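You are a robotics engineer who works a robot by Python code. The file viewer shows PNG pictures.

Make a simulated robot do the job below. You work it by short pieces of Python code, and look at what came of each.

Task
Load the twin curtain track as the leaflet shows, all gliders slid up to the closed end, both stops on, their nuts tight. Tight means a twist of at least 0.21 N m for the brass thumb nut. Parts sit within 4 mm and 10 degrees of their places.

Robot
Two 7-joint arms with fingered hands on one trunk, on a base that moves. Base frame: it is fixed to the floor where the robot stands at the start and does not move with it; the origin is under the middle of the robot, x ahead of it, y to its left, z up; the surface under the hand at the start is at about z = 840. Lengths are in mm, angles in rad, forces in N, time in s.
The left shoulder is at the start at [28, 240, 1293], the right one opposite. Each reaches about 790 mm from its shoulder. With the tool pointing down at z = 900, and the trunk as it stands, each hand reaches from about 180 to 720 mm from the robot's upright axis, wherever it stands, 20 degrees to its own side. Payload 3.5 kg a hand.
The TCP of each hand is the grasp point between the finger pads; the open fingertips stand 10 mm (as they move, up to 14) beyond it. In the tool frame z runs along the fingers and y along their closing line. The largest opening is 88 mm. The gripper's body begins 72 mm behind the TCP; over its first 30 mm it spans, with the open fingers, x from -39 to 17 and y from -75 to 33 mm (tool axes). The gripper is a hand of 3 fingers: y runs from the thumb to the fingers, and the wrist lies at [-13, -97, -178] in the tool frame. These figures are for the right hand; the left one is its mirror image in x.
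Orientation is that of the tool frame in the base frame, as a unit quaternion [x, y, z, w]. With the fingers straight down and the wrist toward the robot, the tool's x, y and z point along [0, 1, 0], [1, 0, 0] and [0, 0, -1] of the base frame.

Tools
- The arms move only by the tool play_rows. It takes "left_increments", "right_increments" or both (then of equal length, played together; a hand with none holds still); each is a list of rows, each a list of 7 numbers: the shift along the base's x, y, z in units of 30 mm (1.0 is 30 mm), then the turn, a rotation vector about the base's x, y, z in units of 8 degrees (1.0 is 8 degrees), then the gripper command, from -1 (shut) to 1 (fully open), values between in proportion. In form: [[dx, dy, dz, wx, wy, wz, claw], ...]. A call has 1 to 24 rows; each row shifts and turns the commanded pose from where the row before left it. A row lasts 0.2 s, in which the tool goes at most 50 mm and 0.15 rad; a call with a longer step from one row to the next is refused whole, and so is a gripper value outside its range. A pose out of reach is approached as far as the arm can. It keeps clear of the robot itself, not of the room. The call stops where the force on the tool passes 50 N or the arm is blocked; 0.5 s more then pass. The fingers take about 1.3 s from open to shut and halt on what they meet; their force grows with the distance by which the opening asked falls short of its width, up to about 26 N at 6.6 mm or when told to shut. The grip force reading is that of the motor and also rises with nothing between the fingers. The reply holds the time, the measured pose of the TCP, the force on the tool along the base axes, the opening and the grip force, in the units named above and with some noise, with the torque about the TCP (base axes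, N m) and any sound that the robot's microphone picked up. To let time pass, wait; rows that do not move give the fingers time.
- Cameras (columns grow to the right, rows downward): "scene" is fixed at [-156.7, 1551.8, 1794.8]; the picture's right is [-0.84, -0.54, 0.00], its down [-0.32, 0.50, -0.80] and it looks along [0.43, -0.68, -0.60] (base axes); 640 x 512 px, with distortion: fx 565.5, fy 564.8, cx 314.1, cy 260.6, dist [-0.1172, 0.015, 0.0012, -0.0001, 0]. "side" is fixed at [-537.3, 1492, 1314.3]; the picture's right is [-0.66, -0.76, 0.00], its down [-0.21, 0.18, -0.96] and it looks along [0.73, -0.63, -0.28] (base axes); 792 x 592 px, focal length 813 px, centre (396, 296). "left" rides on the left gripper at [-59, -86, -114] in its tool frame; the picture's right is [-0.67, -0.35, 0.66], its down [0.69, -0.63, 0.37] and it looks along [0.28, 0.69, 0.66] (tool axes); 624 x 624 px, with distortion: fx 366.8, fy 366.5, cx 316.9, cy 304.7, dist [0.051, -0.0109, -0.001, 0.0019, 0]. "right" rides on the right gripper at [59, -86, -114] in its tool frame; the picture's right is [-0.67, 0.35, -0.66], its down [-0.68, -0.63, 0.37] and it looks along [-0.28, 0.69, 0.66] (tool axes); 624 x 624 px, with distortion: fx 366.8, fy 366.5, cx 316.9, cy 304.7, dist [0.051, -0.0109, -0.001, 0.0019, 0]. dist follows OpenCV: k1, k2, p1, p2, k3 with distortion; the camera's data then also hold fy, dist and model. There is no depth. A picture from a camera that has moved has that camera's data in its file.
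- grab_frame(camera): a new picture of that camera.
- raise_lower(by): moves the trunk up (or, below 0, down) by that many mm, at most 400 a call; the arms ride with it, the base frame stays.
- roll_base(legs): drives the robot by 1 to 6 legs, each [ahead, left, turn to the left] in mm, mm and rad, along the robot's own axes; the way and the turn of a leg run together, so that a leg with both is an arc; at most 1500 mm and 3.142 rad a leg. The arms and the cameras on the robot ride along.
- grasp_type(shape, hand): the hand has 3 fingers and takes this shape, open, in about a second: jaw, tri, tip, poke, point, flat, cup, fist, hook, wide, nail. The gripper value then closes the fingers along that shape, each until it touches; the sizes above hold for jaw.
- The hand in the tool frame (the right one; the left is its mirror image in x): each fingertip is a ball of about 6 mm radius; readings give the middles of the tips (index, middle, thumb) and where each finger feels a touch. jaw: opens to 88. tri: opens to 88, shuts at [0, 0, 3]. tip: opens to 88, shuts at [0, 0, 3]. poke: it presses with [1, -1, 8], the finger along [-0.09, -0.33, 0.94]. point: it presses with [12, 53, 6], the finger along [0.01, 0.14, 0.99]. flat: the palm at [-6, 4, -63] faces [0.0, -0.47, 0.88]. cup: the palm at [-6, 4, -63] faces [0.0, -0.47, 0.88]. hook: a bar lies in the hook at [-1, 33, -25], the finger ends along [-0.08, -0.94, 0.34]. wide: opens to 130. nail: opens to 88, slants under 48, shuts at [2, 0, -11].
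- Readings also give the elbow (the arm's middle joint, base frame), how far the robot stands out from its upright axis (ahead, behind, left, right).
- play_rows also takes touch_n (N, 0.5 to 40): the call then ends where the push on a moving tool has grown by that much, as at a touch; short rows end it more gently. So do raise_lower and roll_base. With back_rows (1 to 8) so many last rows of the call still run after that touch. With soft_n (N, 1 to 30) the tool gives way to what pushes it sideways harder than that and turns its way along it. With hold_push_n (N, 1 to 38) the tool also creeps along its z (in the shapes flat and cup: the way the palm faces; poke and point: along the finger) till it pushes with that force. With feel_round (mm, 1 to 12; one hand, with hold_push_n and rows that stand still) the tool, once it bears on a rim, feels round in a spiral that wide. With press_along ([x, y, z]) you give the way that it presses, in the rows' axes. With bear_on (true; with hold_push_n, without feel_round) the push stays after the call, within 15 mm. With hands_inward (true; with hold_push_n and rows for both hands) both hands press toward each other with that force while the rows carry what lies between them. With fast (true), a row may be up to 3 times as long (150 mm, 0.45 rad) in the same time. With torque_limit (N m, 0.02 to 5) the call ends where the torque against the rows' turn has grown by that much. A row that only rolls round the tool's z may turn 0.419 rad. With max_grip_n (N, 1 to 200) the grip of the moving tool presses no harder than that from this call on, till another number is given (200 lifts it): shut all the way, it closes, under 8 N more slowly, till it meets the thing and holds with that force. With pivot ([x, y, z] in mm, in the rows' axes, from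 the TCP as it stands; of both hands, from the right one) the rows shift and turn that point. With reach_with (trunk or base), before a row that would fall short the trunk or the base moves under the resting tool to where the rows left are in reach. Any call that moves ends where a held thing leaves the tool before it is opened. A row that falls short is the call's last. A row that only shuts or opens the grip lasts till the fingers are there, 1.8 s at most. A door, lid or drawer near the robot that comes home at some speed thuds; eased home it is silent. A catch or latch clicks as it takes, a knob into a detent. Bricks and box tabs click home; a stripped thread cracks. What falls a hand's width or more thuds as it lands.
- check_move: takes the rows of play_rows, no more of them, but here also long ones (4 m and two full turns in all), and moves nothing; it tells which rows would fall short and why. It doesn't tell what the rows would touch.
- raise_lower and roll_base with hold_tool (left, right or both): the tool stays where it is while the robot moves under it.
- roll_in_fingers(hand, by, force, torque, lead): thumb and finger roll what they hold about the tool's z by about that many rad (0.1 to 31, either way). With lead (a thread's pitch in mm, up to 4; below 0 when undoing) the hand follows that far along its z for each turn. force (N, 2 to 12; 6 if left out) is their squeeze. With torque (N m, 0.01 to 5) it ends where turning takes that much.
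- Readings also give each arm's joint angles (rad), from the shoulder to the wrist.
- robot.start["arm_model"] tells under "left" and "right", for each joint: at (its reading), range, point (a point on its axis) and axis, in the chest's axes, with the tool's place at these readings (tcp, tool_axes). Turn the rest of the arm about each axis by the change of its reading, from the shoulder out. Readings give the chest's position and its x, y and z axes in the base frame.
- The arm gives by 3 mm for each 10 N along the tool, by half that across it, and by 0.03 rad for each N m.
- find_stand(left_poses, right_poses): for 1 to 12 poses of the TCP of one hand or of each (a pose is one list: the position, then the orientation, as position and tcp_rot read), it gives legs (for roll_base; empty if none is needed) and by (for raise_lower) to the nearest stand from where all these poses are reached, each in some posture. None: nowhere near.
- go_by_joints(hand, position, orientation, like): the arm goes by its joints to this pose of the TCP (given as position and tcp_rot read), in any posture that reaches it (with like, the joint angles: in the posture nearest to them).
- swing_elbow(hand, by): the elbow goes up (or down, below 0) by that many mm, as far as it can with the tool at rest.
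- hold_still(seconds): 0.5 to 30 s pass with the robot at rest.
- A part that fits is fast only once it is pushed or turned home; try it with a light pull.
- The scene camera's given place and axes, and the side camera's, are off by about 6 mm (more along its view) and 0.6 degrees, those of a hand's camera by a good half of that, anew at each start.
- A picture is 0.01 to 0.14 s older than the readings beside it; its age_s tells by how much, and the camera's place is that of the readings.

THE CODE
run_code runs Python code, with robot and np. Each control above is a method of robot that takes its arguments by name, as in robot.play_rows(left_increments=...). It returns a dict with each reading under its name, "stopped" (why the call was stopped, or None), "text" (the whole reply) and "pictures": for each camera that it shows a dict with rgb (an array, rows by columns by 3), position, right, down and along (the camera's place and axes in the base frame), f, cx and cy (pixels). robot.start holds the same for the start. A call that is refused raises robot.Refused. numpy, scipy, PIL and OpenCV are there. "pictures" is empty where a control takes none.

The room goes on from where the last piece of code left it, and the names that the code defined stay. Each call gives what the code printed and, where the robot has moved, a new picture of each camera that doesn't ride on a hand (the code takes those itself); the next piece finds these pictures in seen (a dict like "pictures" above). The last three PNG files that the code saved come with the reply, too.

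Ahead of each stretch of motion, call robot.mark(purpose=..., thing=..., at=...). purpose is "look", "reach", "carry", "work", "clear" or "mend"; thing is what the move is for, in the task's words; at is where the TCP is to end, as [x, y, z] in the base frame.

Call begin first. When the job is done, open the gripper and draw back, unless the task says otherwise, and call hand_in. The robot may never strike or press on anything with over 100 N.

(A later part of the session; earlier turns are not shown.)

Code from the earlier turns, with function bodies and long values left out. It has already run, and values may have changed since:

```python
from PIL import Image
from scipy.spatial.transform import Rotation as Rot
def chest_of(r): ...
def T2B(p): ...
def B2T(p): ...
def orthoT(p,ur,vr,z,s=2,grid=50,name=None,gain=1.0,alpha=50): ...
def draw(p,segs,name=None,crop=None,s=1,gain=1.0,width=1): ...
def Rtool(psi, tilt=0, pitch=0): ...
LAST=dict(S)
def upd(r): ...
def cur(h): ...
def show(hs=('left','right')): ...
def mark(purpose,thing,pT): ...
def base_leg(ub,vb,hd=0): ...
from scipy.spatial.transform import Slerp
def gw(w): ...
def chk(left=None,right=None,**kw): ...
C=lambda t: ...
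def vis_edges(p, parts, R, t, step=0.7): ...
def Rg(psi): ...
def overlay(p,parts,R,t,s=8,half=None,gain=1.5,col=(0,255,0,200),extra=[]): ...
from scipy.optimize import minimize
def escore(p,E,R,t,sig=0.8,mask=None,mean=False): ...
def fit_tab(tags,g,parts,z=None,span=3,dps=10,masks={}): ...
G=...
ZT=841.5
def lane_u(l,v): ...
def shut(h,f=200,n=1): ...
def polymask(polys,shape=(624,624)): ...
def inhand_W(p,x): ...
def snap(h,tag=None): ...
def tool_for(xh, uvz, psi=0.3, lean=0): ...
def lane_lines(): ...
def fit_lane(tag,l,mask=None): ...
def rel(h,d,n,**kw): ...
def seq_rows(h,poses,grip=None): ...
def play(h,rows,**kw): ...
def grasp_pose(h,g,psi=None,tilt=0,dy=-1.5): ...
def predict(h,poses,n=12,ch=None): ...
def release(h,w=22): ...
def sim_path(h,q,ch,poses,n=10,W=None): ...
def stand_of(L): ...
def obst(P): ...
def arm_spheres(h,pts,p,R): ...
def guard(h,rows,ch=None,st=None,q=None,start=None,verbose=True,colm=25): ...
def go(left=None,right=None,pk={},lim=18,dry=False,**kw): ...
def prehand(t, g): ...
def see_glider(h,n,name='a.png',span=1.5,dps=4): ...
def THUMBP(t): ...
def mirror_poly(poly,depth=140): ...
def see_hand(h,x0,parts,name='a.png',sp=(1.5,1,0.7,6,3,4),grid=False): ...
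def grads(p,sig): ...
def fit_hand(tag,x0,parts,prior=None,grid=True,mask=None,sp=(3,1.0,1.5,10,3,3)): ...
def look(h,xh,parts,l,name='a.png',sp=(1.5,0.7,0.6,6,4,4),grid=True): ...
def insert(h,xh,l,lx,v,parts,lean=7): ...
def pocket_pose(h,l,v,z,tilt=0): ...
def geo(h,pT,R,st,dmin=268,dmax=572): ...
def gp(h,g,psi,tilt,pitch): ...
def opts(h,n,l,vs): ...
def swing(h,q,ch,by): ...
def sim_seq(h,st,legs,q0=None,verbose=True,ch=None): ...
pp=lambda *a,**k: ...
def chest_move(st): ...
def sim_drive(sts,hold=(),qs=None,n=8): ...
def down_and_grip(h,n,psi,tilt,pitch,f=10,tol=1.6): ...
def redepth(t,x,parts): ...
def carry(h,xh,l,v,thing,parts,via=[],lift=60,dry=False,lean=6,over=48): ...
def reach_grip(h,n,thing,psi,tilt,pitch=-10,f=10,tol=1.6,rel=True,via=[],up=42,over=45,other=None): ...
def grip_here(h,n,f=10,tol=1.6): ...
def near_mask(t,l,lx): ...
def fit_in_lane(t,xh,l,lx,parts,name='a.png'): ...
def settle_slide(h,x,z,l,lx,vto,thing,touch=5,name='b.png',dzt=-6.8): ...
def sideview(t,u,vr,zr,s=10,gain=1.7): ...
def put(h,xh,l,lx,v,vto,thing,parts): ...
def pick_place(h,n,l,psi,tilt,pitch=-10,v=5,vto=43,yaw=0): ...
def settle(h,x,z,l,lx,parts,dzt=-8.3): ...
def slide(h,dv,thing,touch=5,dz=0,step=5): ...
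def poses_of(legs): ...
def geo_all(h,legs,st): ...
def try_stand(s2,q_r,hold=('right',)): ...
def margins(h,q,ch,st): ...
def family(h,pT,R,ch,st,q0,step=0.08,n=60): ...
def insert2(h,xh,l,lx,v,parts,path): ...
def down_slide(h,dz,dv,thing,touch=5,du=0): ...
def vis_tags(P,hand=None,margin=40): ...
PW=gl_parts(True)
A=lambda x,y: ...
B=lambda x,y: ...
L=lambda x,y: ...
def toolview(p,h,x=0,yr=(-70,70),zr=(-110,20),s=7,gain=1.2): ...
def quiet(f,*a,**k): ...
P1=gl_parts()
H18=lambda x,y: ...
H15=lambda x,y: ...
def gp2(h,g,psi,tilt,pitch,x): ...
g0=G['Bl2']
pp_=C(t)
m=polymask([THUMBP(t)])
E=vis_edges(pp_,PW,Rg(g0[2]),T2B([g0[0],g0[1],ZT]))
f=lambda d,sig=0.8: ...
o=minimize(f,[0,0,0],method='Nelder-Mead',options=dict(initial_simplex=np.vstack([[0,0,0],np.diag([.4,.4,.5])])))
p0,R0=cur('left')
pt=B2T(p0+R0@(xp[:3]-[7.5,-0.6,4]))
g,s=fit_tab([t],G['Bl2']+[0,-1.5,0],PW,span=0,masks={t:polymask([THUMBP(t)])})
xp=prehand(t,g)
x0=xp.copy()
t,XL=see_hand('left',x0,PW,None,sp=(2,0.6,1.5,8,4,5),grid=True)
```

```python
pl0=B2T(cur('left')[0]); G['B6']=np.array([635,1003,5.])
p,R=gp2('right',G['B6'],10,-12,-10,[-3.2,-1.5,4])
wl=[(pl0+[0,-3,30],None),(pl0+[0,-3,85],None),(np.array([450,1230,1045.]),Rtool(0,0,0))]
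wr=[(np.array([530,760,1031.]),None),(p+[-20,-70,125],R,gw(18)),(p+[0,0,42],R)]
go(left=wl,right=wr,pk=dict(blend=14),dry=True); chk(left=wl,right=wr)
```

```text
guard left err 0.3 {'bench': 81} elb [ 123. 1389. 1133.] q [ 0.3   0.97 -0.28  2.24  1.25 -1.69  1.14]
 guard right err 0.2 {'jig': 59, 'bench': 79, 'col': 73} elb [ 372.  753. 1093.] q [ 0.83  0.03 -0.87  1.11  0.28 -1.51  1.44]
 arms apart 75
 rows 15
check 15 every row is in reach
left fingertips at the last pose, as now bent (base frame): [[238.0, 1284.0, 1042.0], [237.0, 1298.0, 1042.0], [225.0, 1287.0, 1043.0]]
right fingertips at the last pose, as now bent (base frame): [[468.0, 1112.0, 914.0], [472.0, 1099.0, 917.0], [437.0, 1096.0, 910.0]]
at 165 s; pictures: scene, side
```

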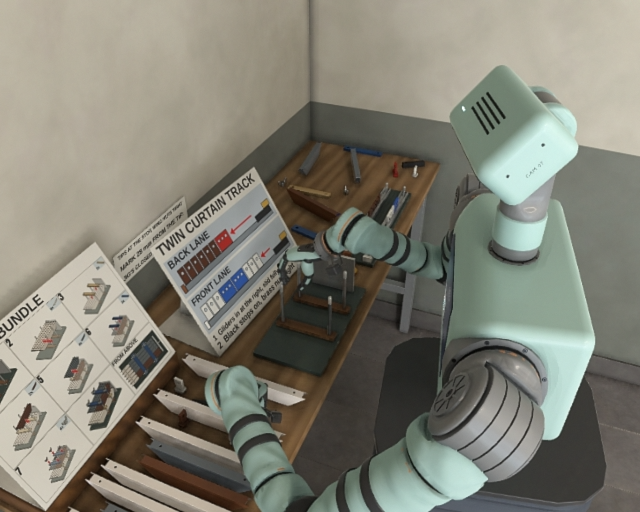

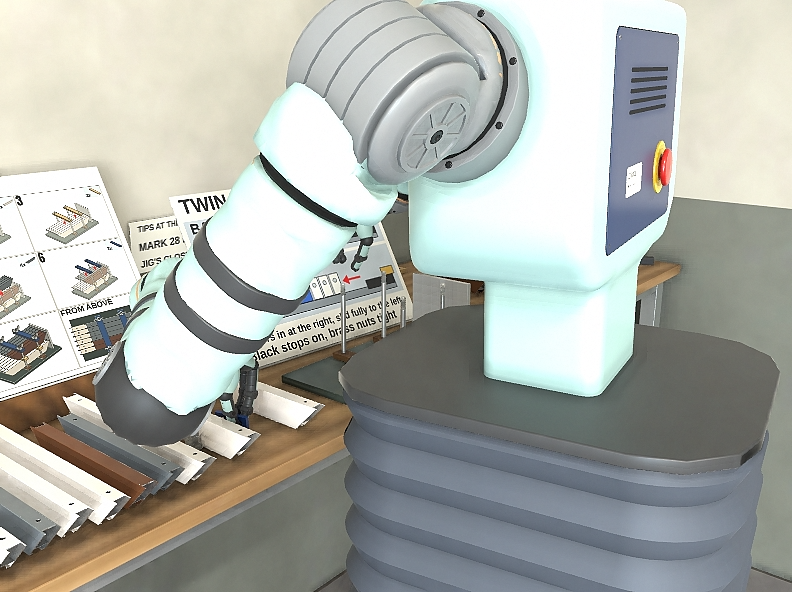

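```python
mark('reach','brown gliders',p+[0,0,42])
r=go(left=wl,right=wr,pk=dict(blend=14))
tl=snap('left'); XL,s=fit_hand(tl,[7.2,-1.5,4,0,0,0],PW,grid=True,sp=(2,1,1.5,8,4,5)); print(tl,XL.round(1),s,LAST['left_fingertips'],LAST.get('left_touch'))
overlay(C(tl),PW,*inhand_W(C(tl),XL),800,half=100).save('b.png')
tr=snap('right'); g,s=fit_tab([tr],G['B6'],P1,span=4,dps=12,masks={tr:polymask([THUMBP(tr)])}); print(tr,g.round(1),s,prehand(tr,g).round(1))
BAR=lambda v,z=881.5:(T2B([[u,v,z] for u in np.arange(430,720,20.)]),(255,0,0,255))
overlay(C(tr),P1,Rg(g[2]),T2B([g[0],g[1],ZT]),1000,half=80,extra=[BAR(971.5),BAR(989)]).save('a.png')
```

```text
guard left err 0.3 {'bench': 81} elb [ 123. 1389. 1133.] q [ 0.3   0.97 -0.28  2.24  1.25 -1.69  1.14]
 guard right err 0.2 {'jig': 59, 'bench': 79, 'col': 73} elb [ 372.  753. 1093.] q [ 0.83  0.03 -0.87  1.11  0.28 -1.51  1.44]
 arms apart 75
>> ["left joints allow a turn about the tool's z of: [5.061, -0.698]", "right joints allow a turn about the tool's z of: [0.524, -1.745]", 'stops so far: 1']
t 169.0 stopped None base [ 91.  903.4] 0.181 chest z 1289.9
left [ 449.  1228.2 1045.4] (np.float64(-0.0), np.float64(0.2), np.float64(0.1)) F [ 0.1 -0.4  0.1] w 1.3 g 10.0 elb [ 123. 1390. 1129.] q [0.304, 0.963, -0.283, 2.265, 1.26, -1.724, 1.164]
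right [ 636.  1008.9  914.8] (np.float64(11.9), np.float64(-12.2), np.float64(-9.7)) F [-0.1  0.4  0.6] w 18.2 g 0.0 elb [ 379.  749. 1095.] q [0.838, 0.052, -0.902, 1.143, 0.321, -1.541, 1.475]
l_67 [ 8.1  0.3  3.3 -4.3 -0.9  1.7] 5.212239545135017 [[-5.6, 4.9, 3.2], [9.6, 6.3, 2.6], [0.0, -7.6, 2.0]] [[-3.6, 2.9, 1.8], [10.2, 2.8, 2.7], [0.3, -2.4, 2.0]]
r_68 [ 635.6 1003.3   -4.9] 5.657112576023003 [ 4.6 -7.9 46.4 11.5 10.8 15.7]
at 169 s; pictures: scene, side, b.png, a.png
```

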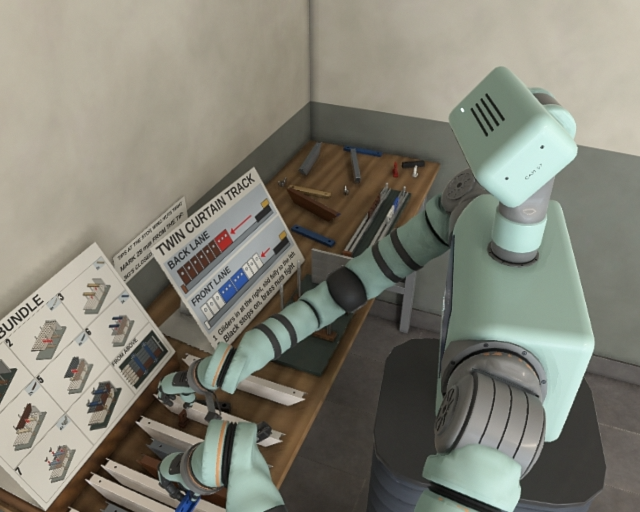

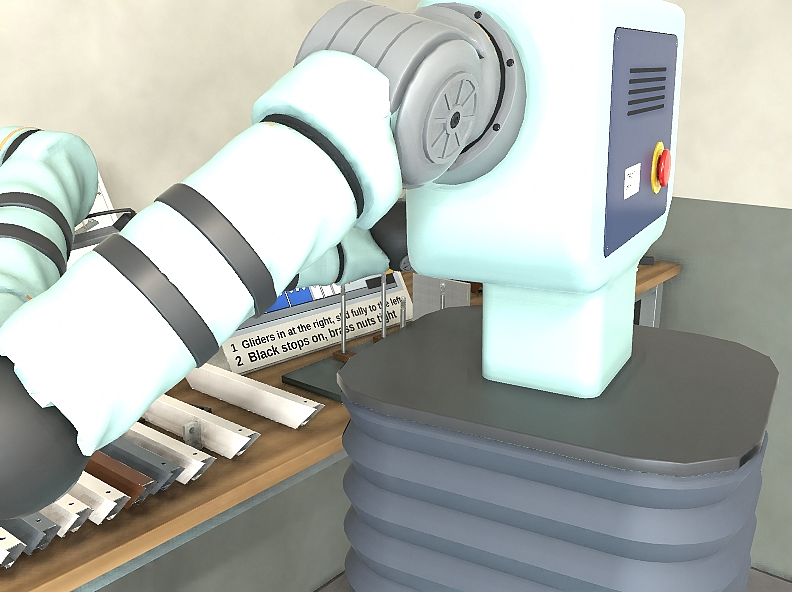

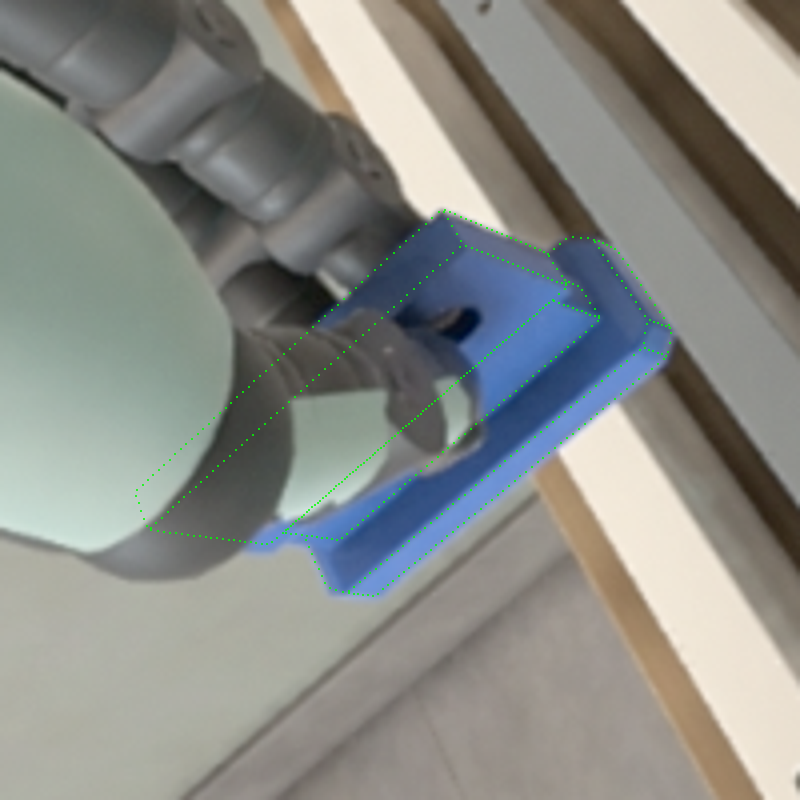

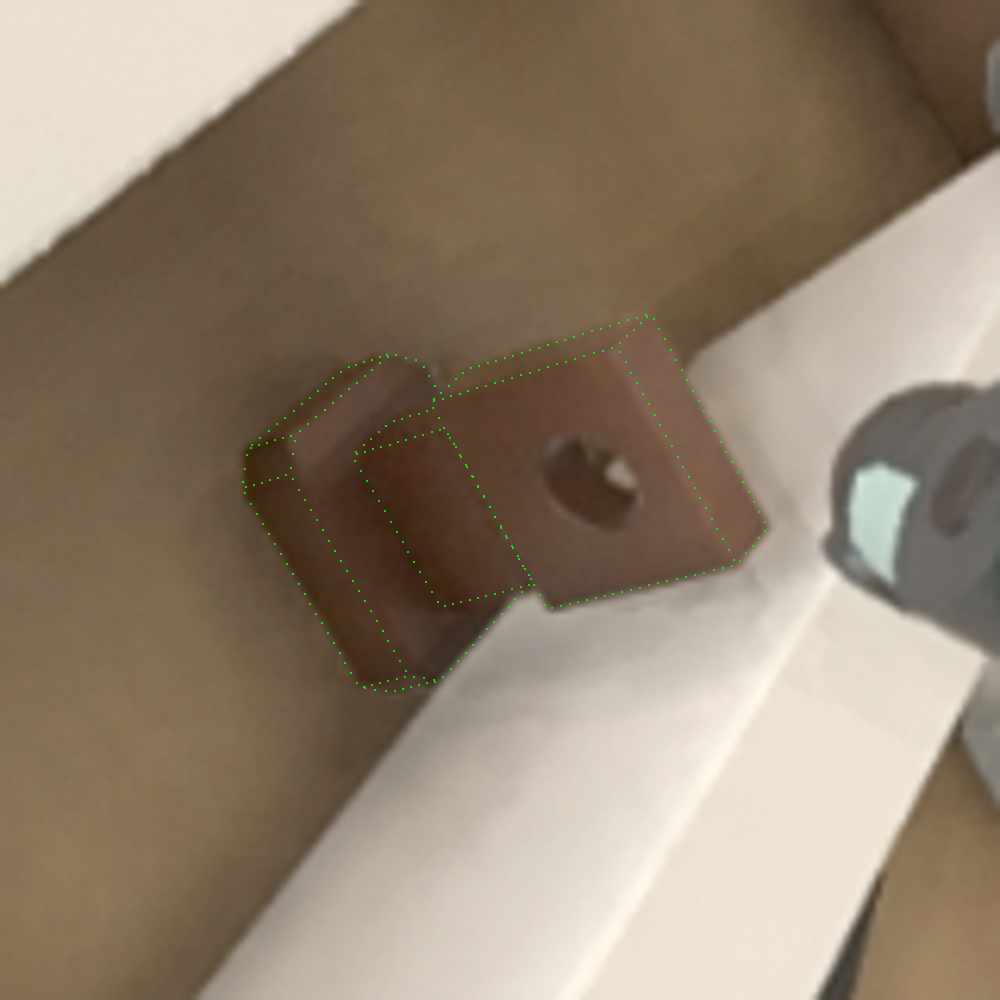

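```python
G['B6']=g
a=orthoT(C(tr),(590,680),(960,1030),881.5,s=10,grid=5,gain=1.0); b=orthoT(C(tr),(590,680),(960,1030),ZT,s=10,grid=5,gain=1.2)
im=Image.new('RGB',(1400,900)); im.paste(a,(0,0)); im.paste(b,(700,0)); im.save('a.png')
p,R=gp2('right',g,2,-12,-10,[-3.2,-2.0,4.2]); print(p)
for nm,w in (('open',13.5),('shut',7)):
    tips=np.array([[4.5,w,3.5],[-9.3,w,2.5],[0,-w,2]]); print(nm,B2T(T2B(p)+tips@R.T).round(1).tolist())
```

```text
[ 636.66074604 1007.35500542  871.58703696]
open [[650.4, 1012.0, 869.6], [650.7, 998.7, 873.4], [623.8, 1006.0, 867.4]]
shut [[644.0, 1011.6, 868.5], [644.3, 998.3, 872.3], [630.1, 1006.5, 868.5]]
at 169 s; pictures: a.png
```

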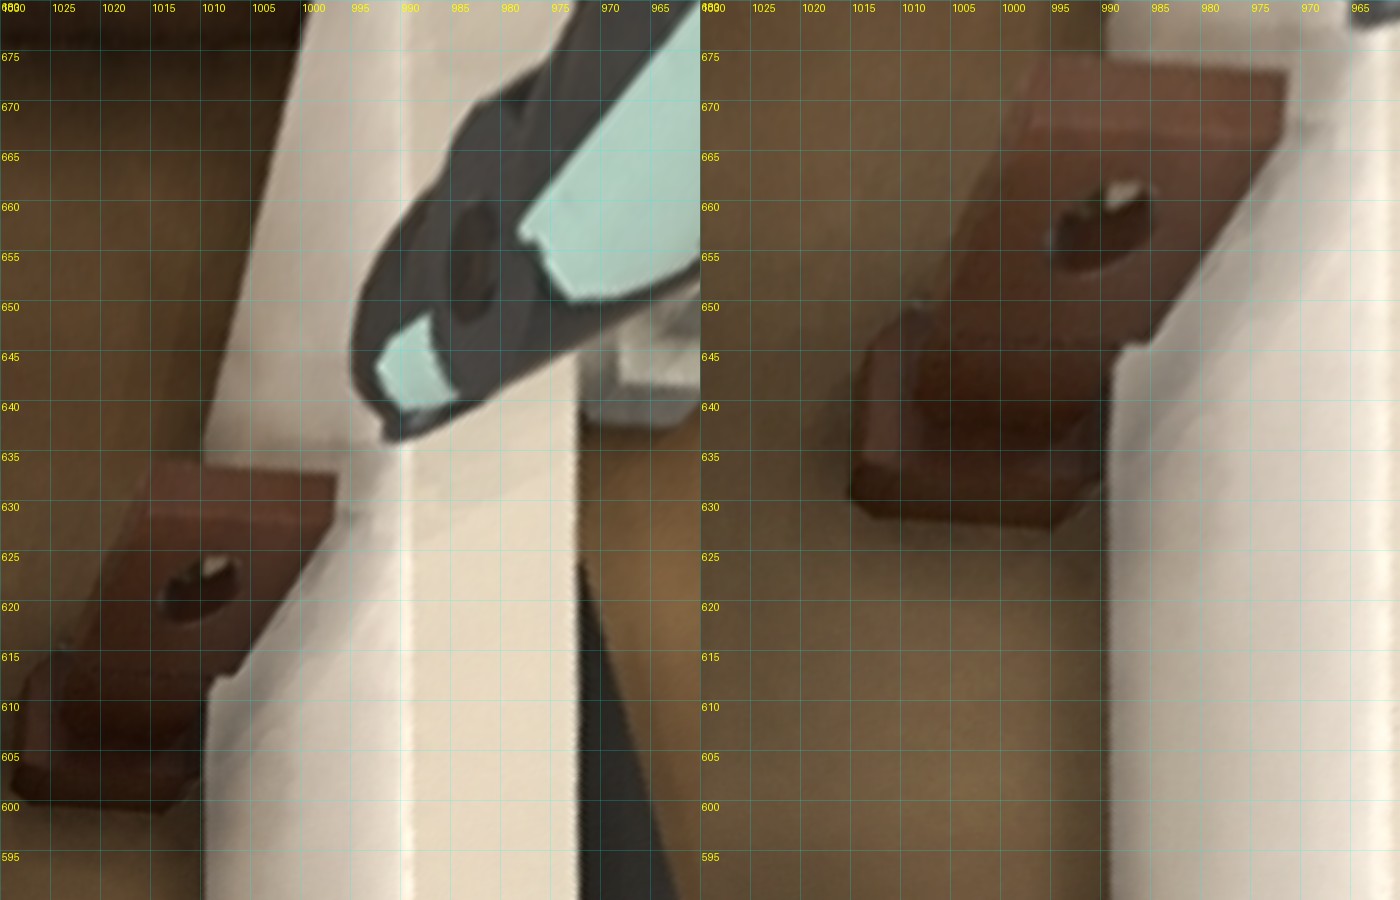

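```python
p,R=gp2('right',g,0,-9,-10,[-2.7,-2.0,2.8]); print(p)
tips=np.array([[4.5,7,3.5],[-9.3,7,2.5],[0,-7,2]]); print(B2T(T2B(p)+tips@R.T).round(1).tolist())
p0,R0=cur('right'); p0=B2T(p0); sl=Slerp([0,1],Rot.from_matrix([R0,R]))
mark('reach','brown gliders',p)
ps=[(p+[0,0,30]+(p0-p)*[0.4,0.4,0],sl(0.6).as_matrix()),(p+[0,0,20],R)]
r=play('right',seq_rows('right',ps+[(p+[0,0,z],R) for z in (15,10,5,0)]),touch_n=2.5)
t,xp=see_glider('right','B6'); print(LAST['right_fingertips'],LAST.get('right_touch'))
```

```text
[ 637.04637925 1006.40440203  870.51100073]
[[644.5, 1010.5, 867.6], [644.4, 997.0, 870.7], [630.5, 1005.9, 867.4]]
>> ['stops so far: 1']
t 171.2 stopped None base [ 91.  903.4] 0.181 chest z 1290.2
right [ 637.9 1006.9  870.8] (np.float64(1.9), np.float64(-8.9), np.float64(-9.6)) F [-0.4  0.3  0.5] w 18.2 g 0.1 elb [ 370.  774. 1099.] q [0.866, -0.028, -0.949, 0.897, 0.265, -1.459, 1.684]
r_69 B6 [ 633.8 1003.7   -3.9] 4.81 in tool [-2.1 -2.   3.4 10.2  8.5  4.9]
[[4.9, 15.2, 4.0], [-10.1, 15.2, 3.0], [0.1, -15.6, 3.3]] [[5.8, 1.4, 3.6], [-8.5, 0.8, 2.0], [-1.3, -5.2, 2.0]]
at 171 s; pictures: scene, side, a.png
```

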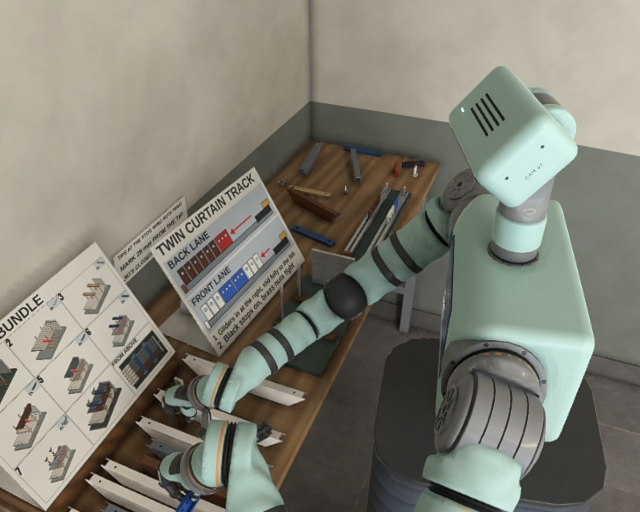

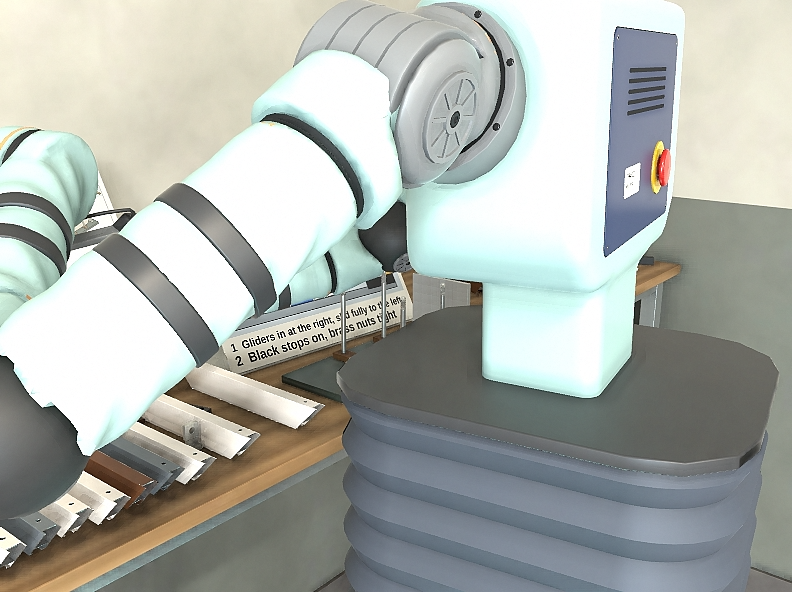

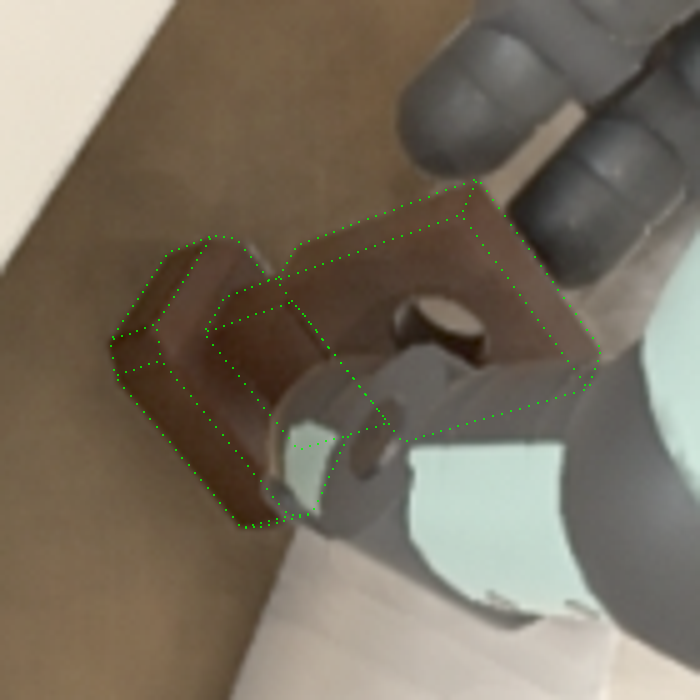

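```python
shut('right',10); x0=xp.copy(); x0[1]=-3.3; x0[3]=9; x0[5]=0
t,XR=see_hand('right',x0,P1,None,sp=(2,0.5,0.8,8,4,5),grid=True)
overlay(C(t),P1,*inhand_W(C(t),XR),800,half=80).save('a.png')
p0,R0=cur('right'); p0=B2T(p0); st=stand_of(LAST); ch=chest_of(LAST)
Rtr=Rtool(15,-9,-10); liftR=[(p0+[0,2,30],R0),(p0+[0,2,70],R0),(np.array([570,900,1045.]),Rtr)]
E,W,qR=sim_seq('right',st,[('lift',liftR)],ch=ch)
for s2 in [(30,120,-0.1,0),(50,100,-0.1,0),(60,140,-0.15,0),(70,110,-0.1,0)]:
    print(s2); qs=sim_drive([s2],qs={'left':np.array(LAST['left_joint angles']),'right':qR}); c2=chest_move(s2)
    p1,R1=tool_for(XR,[lane_u('B',6)-1.8,6,871.3],lean=6); p2,R2=tool_for(XR,[lane_u('B',6),6,858.5])
    E,W,q=sim_seq('right',s2,[('B6',[(p1+[0,0,48],R1),(p1,R1),(p2,R2),(p2+[0,37,0],R2),(p2+[0,37,42],R2)])]+pp('Rd','B',20.5,0,v=-10,vto=172)+pp('W3','F',0,0),q0=qs['right'],ch=c2)
    p1,R1=tool_for(XL,[lane_u('F',-9)-1.8,-9,871.3],lean=6); p2,R2=tool_for(XL,[lane_u('F',-9),-9,858.5])
    E,W,q=sim_seq('left',s2,[('Bl2',[(p1+[0,0,48],R1),(p1,R1),(p2,R2),(p2+[0,66,0],R2),(p2+[0,66,42],R2)])],q0=qs['left'],ch=c2)
```

```text
['right_fingertips: [[4.9, 7.3, 2.3], [-9.0, 5.3, 3.6], [-0.3, -6.3, 2.0]]', "right joints allow a turn about the tool's z of: [0.349, -1.745]", 'stops so far: 1']
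t 172.7 stopped None base [ 91.  903.4] 0.181 chest z 1290.2
right [ 637.1 1008.   870.4] (np.float64(1.9), np.float64(-9.0), np.float64(-9.7)) F [-0.1  0.4  0.2] w 2.8 g 6.8 elb [ 372.  779. 1097.] q [0.867, -0.03, -0.951, 0.892, 0.264, -1.456, 1.684]
r_70 inhand [-1.6 -2.6  2.3  8.5  8.5  8.1] 4.01 (array([ 636.57, 1005.29,  841.73]), {'psi': -6.9, 'lean': -2.0, 'roll': -0.1}) tips [[4.9, 7.3, 2.3], [-9.0, 5.3, 3.6], [-0.3, -6.3, 2.0]] touch [[5.9, 2.7, 2.3], [-7.8, 0.8, 3.2], [-0.1, -2.9, 1.9]]
   lift err 0.0 {'jig': 55} [ 354.  648. 1059.] [ 0.59  0.31 -0.63  2.02  0.7  -2.11  1.38]
(30, 120, -0.1, 0)
 drive left err 0.0 {'jig': 83} tcp [ 463.  333. 1046.] -16.2 elb [ 199.  579. 1129.] [ 0.3   0.96 -0.28  2.26  1.26 -1.72  1.16]
 drive right err 0.0 {'jig': 70} tcp [ 489.  -16. 1045.] 0.5 elb [ 212. -199. 1060.] [ 0.59  0.31 -0.63  2.02  0.7  -2.11  1.38]
   B6 err 0.0 {'bench': 61} [ 221. -180. 1061.] [ 0.64  0.27 -0.86  1.61  0.45 -1.55  1.23]
   Rd err 0.1 {'wall': -49, 'bench': 49} [ 171. -348. 1142.] [ 0.6   0.92 -0.95  1.39  1.1  -0.45  0.27]
   Rd>B err 0.0 {'wall': -57, 'bench': 68, 'col': 51} [ 248.  -82. 1081.] [ 0.79 -0.04 -0.96  1.29  0.38 -1.55  1.57]
   W3 err 0.0 {'wall': -67, 'bench': 49, 'col': 67} [ 101. -365. 1122.] [ 0.32  0.98 -0.78  1.74  0.45 -0.8   1.18]
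   W3>F err 0.0 {'wall': -73, 'bench': 69} [ 199. -215. 1056.] [ 0.57  0.38 -0.97  1.85  0.49 -1.68  1.6 ]
   Bl2 err 0.0 {'col': 60} [ 293.  327. 1074.] [ 0.75  0.16 -0.97  1.59  0.82 -2.04  1.96]
(50, 100, -0.1, 0)
 drive left err 0.0 {'jig': 82} tcp [ 483.  313. 1046.] -16.2 elb [ 219.  559. 1129.] [ 0.3   0.96 -0.28  2.26  1.26 -1.72  1.16]
 drive right err 0.0 {'wall': 89, 'jig': 68} tcp [ 509.  -36. 1045.] 0.5 elb [ 232. -219. 1060.] [ 0.59  0.31 -0.63  2.02  0.7  -2.11  1.38]
   B6 err 0.0 {'bench': 61} [ 236. -190. 1055.] [ 0.62  0.23 -0.9   1.65  0.43 -1.62  1.29]
   Rd err 0.1 {'wall': -72, 'bench': 49} [ 178. -372. 1137.] [ 0.55  0.93 -0.94  1.51  0.91 -0.5   0.47]
   Rd>B err 0.0 {'wall': -80, 'bench': 68, 'col': 38} [ 261.  -89. 1077.] [ 0.77 -0.08 -0.98  1.3   0.36 -1.61  1.62]
   W3 err 0.0 {'wall': -86, 'bench': 49, 'col': 51} [ 112. -385. 1119.] [ 0.29  0.98 -0.8   1.84  0.39 -0.87  1.28]
   W3>F err 0.0 {'wall': -93, 'bench': 69, 'col': 59} [ 214. -222. 1048.] [ 0.55  0.34 -1.    1.88  0.47 -1.76  1.65]
   Bl2 err 0.0 {'col': 57} [ 302.  328. 1064.] [ 0.68  0.21 -0.98  1.72  0.84 -2.12  2.01]
(60, 140, -0.15, 0)
 drive left err 0.0 {'jig': 82} tcp [ 503.  331. 1046.] -19.1 elb [ 252.  590. 1129.] [ 0.3   0.96 -0.28  2.26  1.26 -1.72  1.16]
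 drive right err 0.0 {'jig': 69} tcp [ 512.  -19. 1045.] -2.4 elb [ 226. -188. 1060.] [ 0.59  0.31 -0.63  2.02  0.7  -2.11  1.38]
   B6 err 0.0 {'bench': 61} [ 220. -178. 1052.] [ 0.58  0.29 -0.88  1.72  0.45 -1.58  1.22]
   Rd err 0.1 {'wall': -42, 'bench': 49} [ 172. -342. 1148.] [ 0.6   0.96 -0.99  1.43  1.14 -0.42  0.21]
   Rd>B err 0.0 {'wall': -49, 'bench': 68, 'col': 40} [ 251.  -82. 1065.] [ 0.71 -0.01 -0.98  1.43  0.38 -1.62  1.56]
   W3 err 0.0 {'wall': -57, 'bench': 49, 'col': 57} [  99. -354. 1130.] [ 0.3   1.02 -0.8   1.78  0.45 -0.74  1.15]
   W3>F err 0.0 {'wall': -63, 'bench': 69, 'col': 65} [ 198. -214. 1051.] [ 0.53  0.42 -0.99  1.95  0.49 -1.69  1.59]
   Bl2 err 0.0 {'col': 51} [ 321.  333. 1064.] [ 0.7   0.14 -0.99  1.66  0.84 -2.17  2.1 ]
(70, 110, -0.1, 0)
 drive left err 0.0 {'jig': 82} tcp [ 503.  323. 1046.] -16.2 elb [ 239.  569. 1129.] [ 0.3   0.96 -0.28  2.26  1.26 -1.72  1.16]
 drive right err 0.0 {'jig': 66} tcp [ 529.  -26. 1045.] 0.5 elb [ 252. -209. 1060.] [ 0.59  0.31 -0.63  2.02  0.7  -2.11  1.38]
   B6 err 0.0 {'bench': 61, 'col': 68} [ 240. -192. 1046.] [ 0.56  0.26 -0.9   1.75  0.42 -1.66  1.3 ]
   Rd err 0.1 {'wall': -73, 'bench': 49} [ 181. -374. 1142.] [ 0.5   0.99 -0.93  1.57  0.88 -0.48  0.5 ]
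   Rd>B err 0.0 {'wall': -81, 'bench': 68, 'col': 29} [ 267.  -91. 1063.] [ 0.7  -0.05 -0.99  1.42  0.35 -1.68  1.63]
   W3 err 0.0 {'wall': -86, 'bench': 49, 'col': 43} [ 114. -384. 1127.] [ 0.23  1.03 -0.79  1.89  0.35 -0.84  1.3 ]
   W3>F err 0.0 {'wall': -92, 'bench': 69, 'col': 48} [ 218. -223. 1042.] [ 0.5   0.37 -1.01  1.97  0.46 -1.79  1.66]
   Bl2 err 0.0 {'col': 50} [ 316.  331. 1059.] [ 0.67  0.18 -1.01  1.75  0.85 -2.18  2.08]
at 173 s; pictures: scene, side, a.png
```

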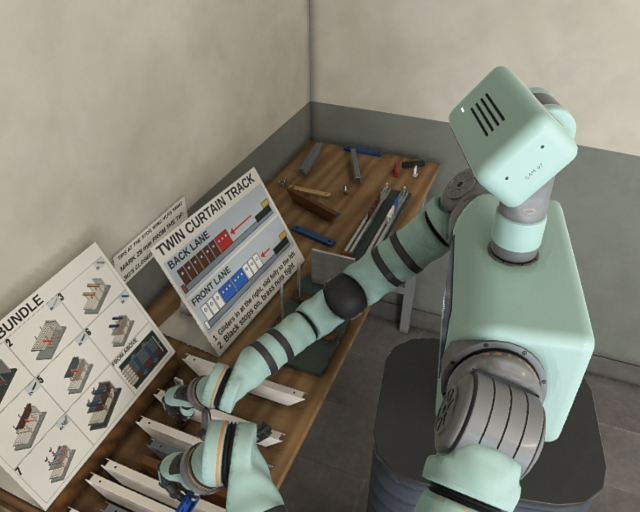

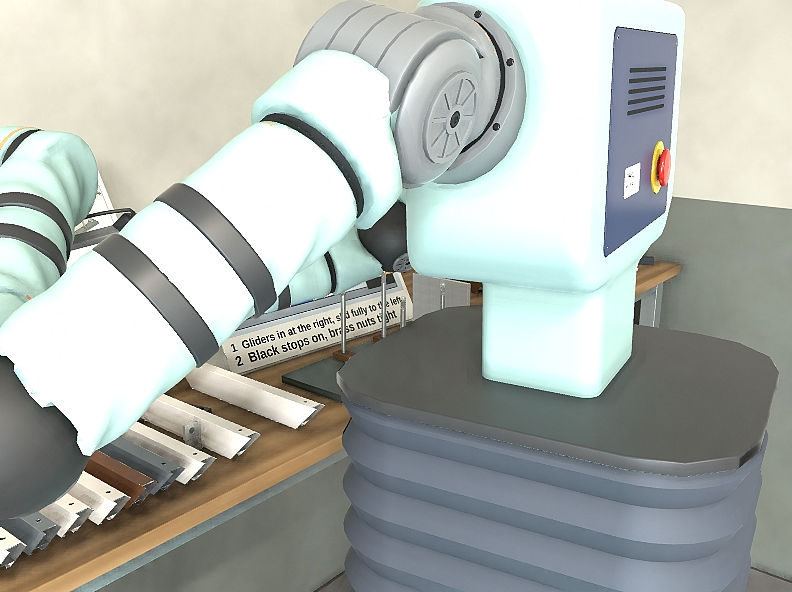

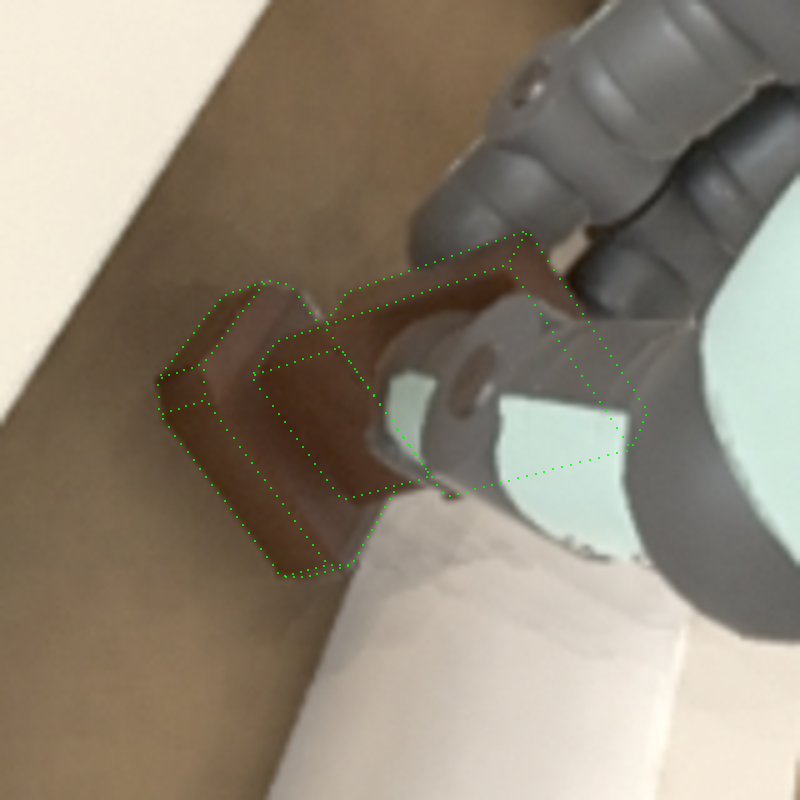

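```python
mark('carry','brown gliders',[570,900,1045])
r=go(right=[(p0+[0,2,30],None),(p0+[0,2,70],None),(np.array([570,900,1045.]),Rtr)],pk=dict(blend=14))
t,XR=see_hand('right',XR,P1,'a.png',sp=(1.5,0.5,0.6,8,4,5),grid=True)
s2=(40,130,-0.1,0); qs=sim_drive([s2])
```

```text
guard right err 0.2 {'jig': 55, 'leaf2': 80, 'bench': 57, 'col': 74} elb [ 354.  648. 1059.] q [ 0.59  0.31 -0.62  2.02  0.7  -2.11  1.38]
>> ["right joints allow a turn about the tool's z of: [0.873, -5.411]", 'stops so far: 1']
t 174.8 stopped None base [ 91.  903.4] 0.181 chest z 1291.9
right [ 569.9  900.4 1045.8] (np.float64(16.4), np.float64(-9.1), np.float64(-9.7)) F [-0.1 -0.5  0.5] w 2.1 g 7.1 elb [ 360.  641. 1066.] q [0.613, 0.337, -0.651, 2.032, 0.73, -2.126, 1.426]
r_71 inhand [-0.9 -2.6  1.7 13.9  9.7  7.4] 4.56 (array([ 566.01,  900.2 , 1019.02]), {'psi': 8.3, 'lean': 3.6, 'roll': -0.6}) tips [[4.9, 7.3, 2.3], [-9.0, 5.3, 3.6], [0.4, -5.1, 2.1]] touch [[5.9, 3.6, 1.9], [-9.2, 0.8, 2.0], [0.3, -2.8, 0.5]]
 drive left err 0.0 {'jig': 83} tcp [ 472.  342. 1046.] -16.1 elb [ 207.  588. 1129.] [ 0.3   0.96 -0.28  2.26  1.26 -1.72  1.16]
 drive right err 0.0 {'jig': 70} tcp [ 496.   -6. 1047.] 0.4 elb [ 225. -197. 1065.] [ 0.61  0.34 -0.65  2.03  0.73 -2.13  1.43]
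at 175 s; pictures: scene, side, a.png
```

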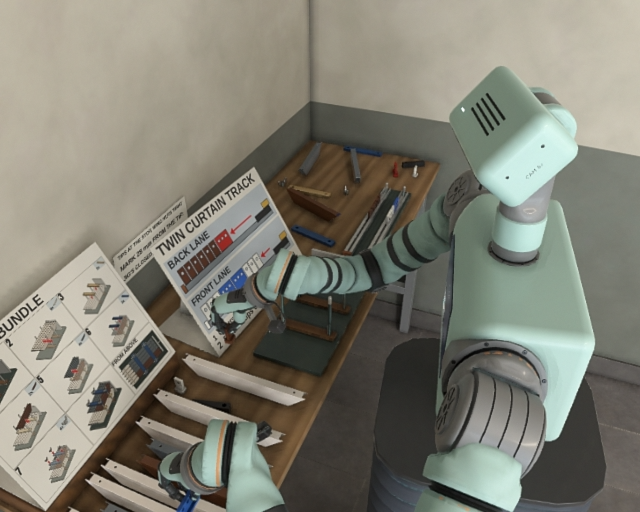

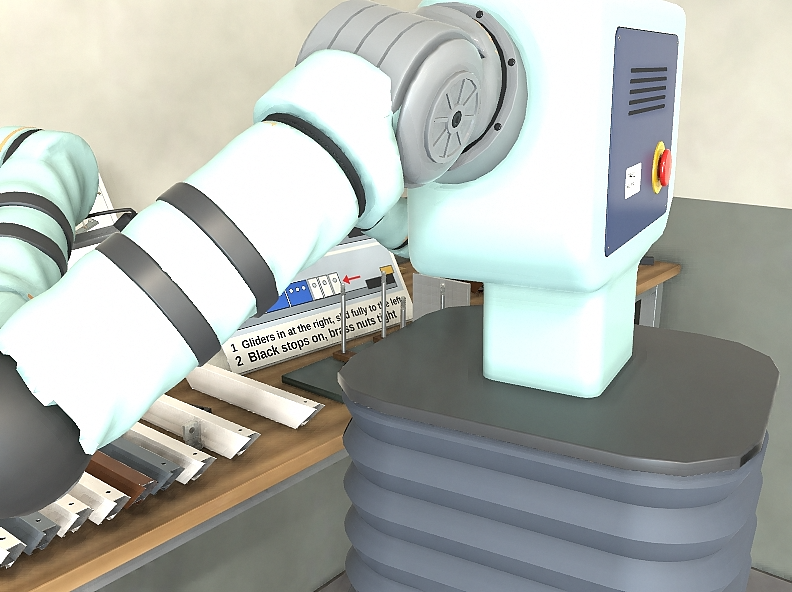

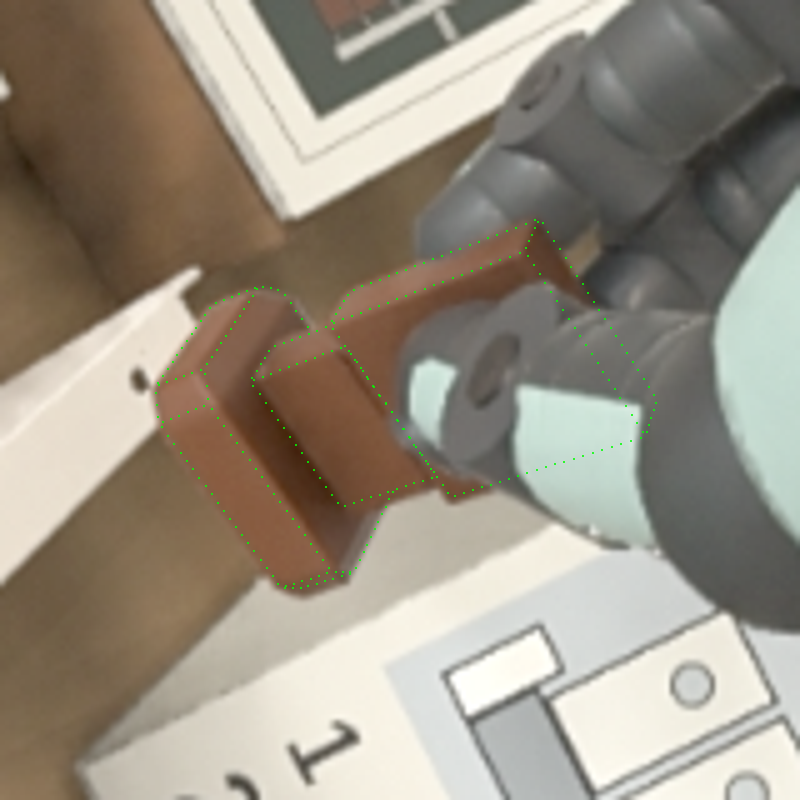

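```python
mark('carry','brown gliders',[496,-6,1047])
r=upd(robot.roll_base(legs=[base_leg(40,130,-0.1)])); show()
t=snap('right'); tr1=t; XR,s=fit_hand(t,XR,P1,grid=False,sp=(1.5,0.5,0.6,8,4,5)); print(XR.round(1),s); draw(C(t),[],'b.png',None,1.5,1.2)
p1,R1=tool_for(XR,[lane_u('B',6)-1.8,6,871.3],lean=6)
if not r['stopped']:
    mark('carry','brown gliders',p1); r=go(right=[(p1+[0,0,48],R1),(p1,R1)],pk=dict(blend=14))
    t,XR,lx=look('right',XR,P1,'B',sp=(1.5,0.4,0.5,6,4,4))
```

```text
t 179.5 stopped None base [ 43.9 127.3] -0.1 chest z 1291.2
left [ 473.7  346.4 1044.9] (np.float64(-16.1), np.float64(-0.1), np.float64(0.2)) F [-0.3  0.2 -0.6] w 0.8 g 10.0 elb [ 206.  592. 1130.] q [0.3, 0.965, -0.281, 2.264, 1.262, -1.721, 1.161]
right [ 498.9   -4.4 1045. ] (np.float64(0.4), np.float64(-9.2), np.float64(-9.8)) F [-0.4 -0.5 -0.3] w 2.1 g 7.6 elb [ 229. -192. 1062.] q [0.613, 0.335, -0.651, 2.028, 0.73, -2.128, 1.426]
[-0.4 -3.   2.  12.6  8.8  7.6] 4.373299881515204
 guard right err 0.1 {'bench': 76} elb [ 219. -212. 1068.] q [ 0.61  0.41 -0.91  1.63  0.49 -1.43  1.23]
>> ["right joints allow a turn about the tool's z of: [1.047, -2.443]", 'stops so far: 1']
t 181.1 stopped None base [ 43.9 127.3] -0.1 chest z 1289.3
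right [522.6   7.1 899.7] (np.float64(8.7), np.float64(-8.8), np.float64(-5.9)) F [-0.5  0.3  0.2] w 2.8 g 7.1 elb [ 216. -215. 1067.] q [0.597, 0.415, -0.892, 1.653, 0.483, -1.447, 1.223]
r_73 inhand [-0.5 -3.3  2.4 12.2  7.2 11.5] 4.36 foot [517.64   6.3  870.22] {'psi': -3.7, 'lean': 5.4, 'roll': 1.0} lane [-2.33  2.39 -1.25 -0.2 ] 4.6 du -0.19 dz 4.97 tips [[4.4, 6.5, 3.1], [-8.7, 4.5, 2.2], [1.7, -6.2, 2.2]]
at 181 s; pictures: scene, side, b.png, a.png
```

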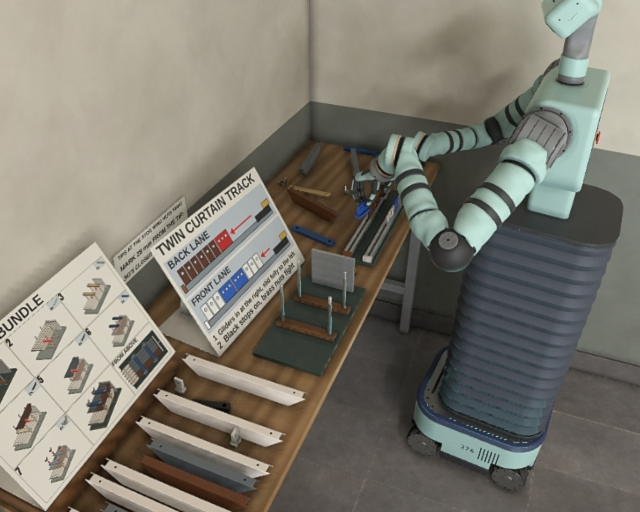

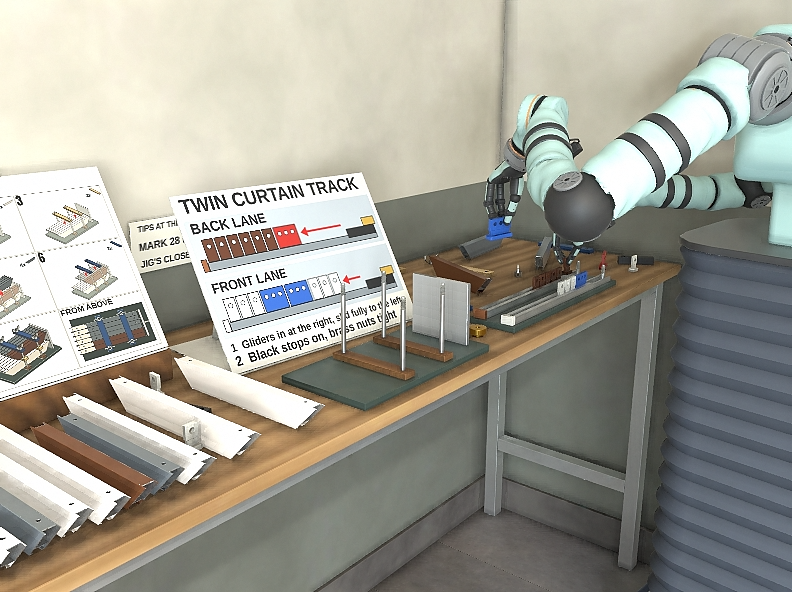

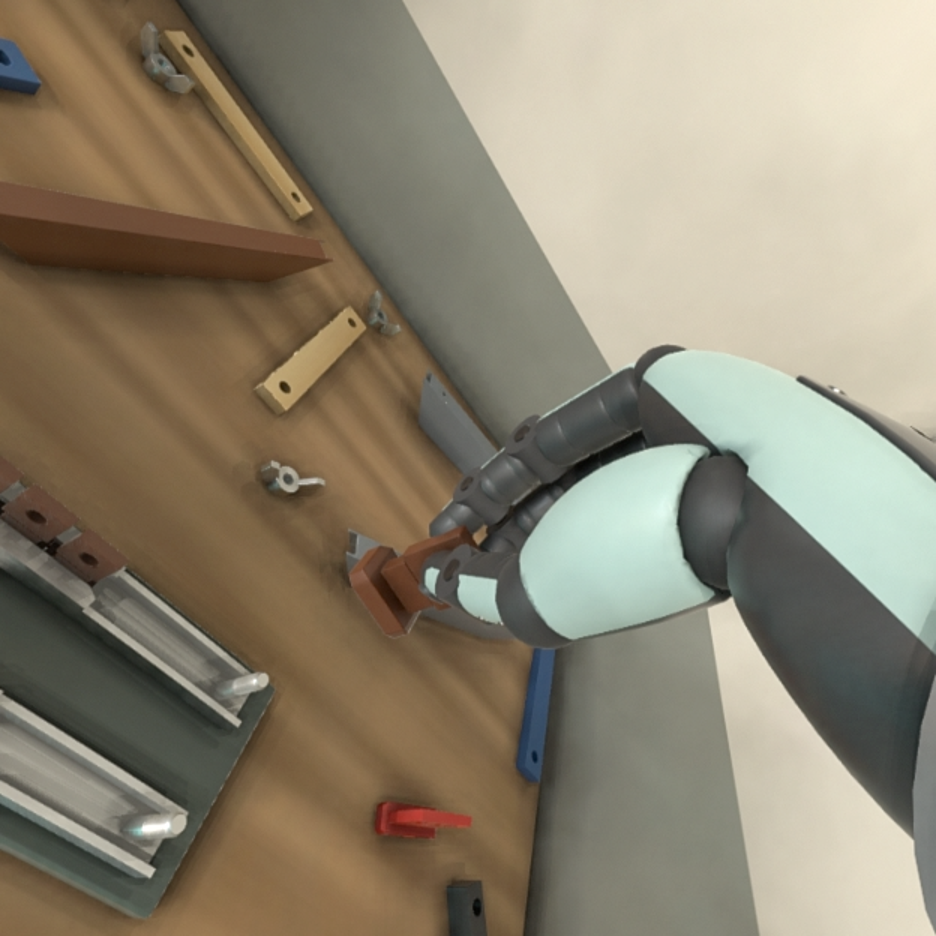

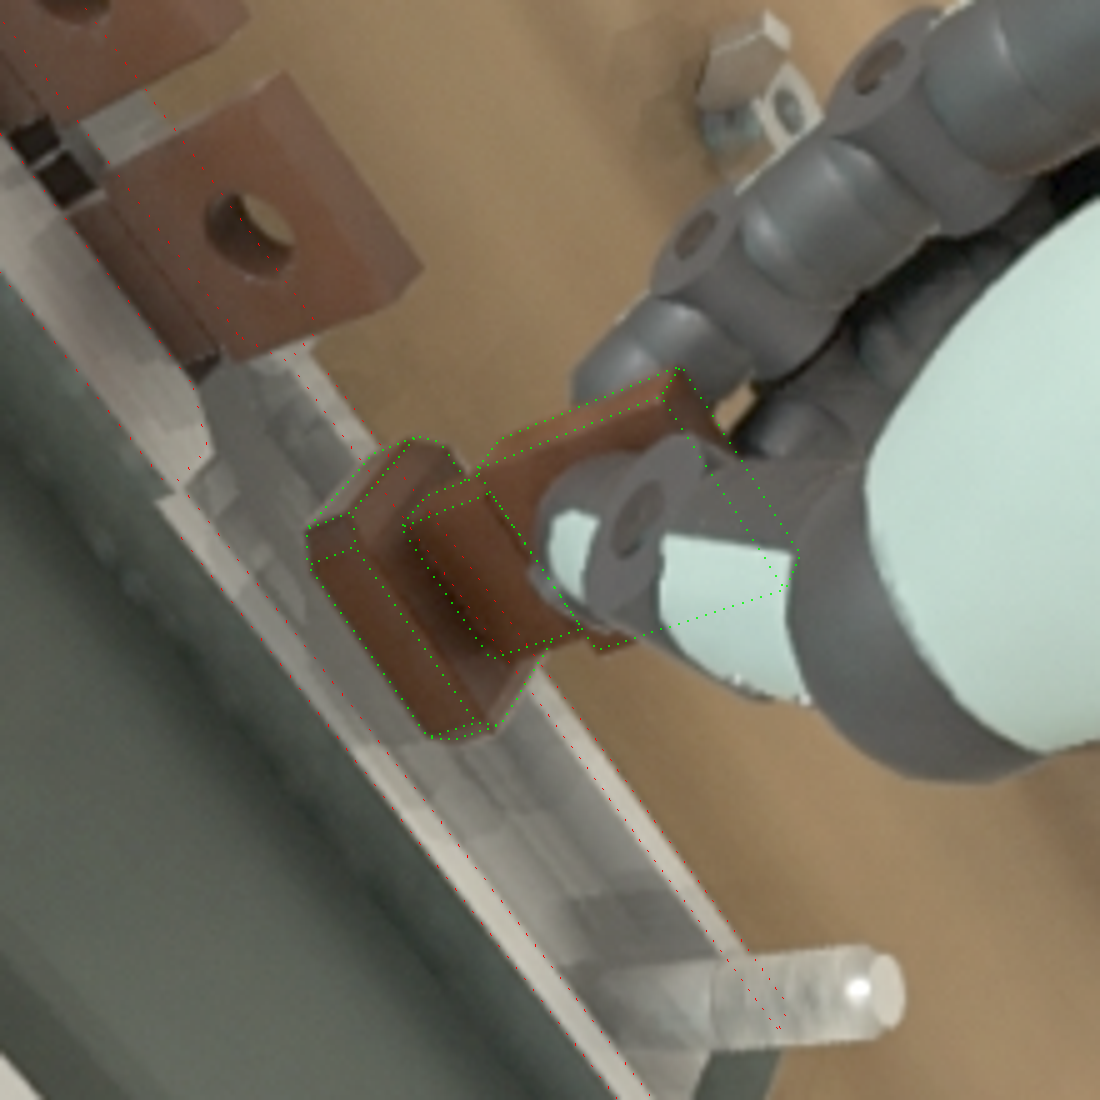

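```python
t,lx,XR,z,r=put('right',XR,'B',lx,8,42,'brown gliders',P1)
```

```text
>> ['stops so far: 1']
t 183.1 stopped None base [ 43.9 127.4] -0.1 chest z 1289.3
right [521.9   8.  888.4] (np.float64(12.3), np.float64(-8.6), np.float64(-11.1)) F [1.4 0.2 0.2] w 2.0 g 6.9 elb [ 201. -225. 1060.] q [0.55, 0.45, -0.932, 1.665, 0.33, -1.267, 1.201]
r_74 foot [518.64   8.74 858.65] {'psi': -0.0, 'lean': 0.2, 'roll': -0.1} lane [-1.73  1.9  -0.91 -0.27] du 0.22 dz -6.94
in lane: du 0.1 v 7.5 dz -5.2 yaw 0.3 lean -3.5 roll 0.5 score 4.03 inhand [ 0.4 -4.6  0.3  8.6  6.3 11. ]
>> ['stops so far: 1']
t 185.5 stopped None base [ 43.9 127.4] -0.1 chest z 1289.4
right [524.   42.7 885.6] (np.float64(12.3), np.float64(-7.6), np.float64(-8.2)) F [-0.2 -0.2  0.6] w 2.0 g 6.4 elb [ 218. -195. 1057.] q [0.602, 0.354, -0.949, 1.585, 0.386, -1.333, 1.213]
r_75 (array([518.08,  42.61, 858.63]), {'psi': 0.7, 'lean': -0.5, 'roll': 0.4})
at 186 s; pictures: scene, side, a.png, b.png
```

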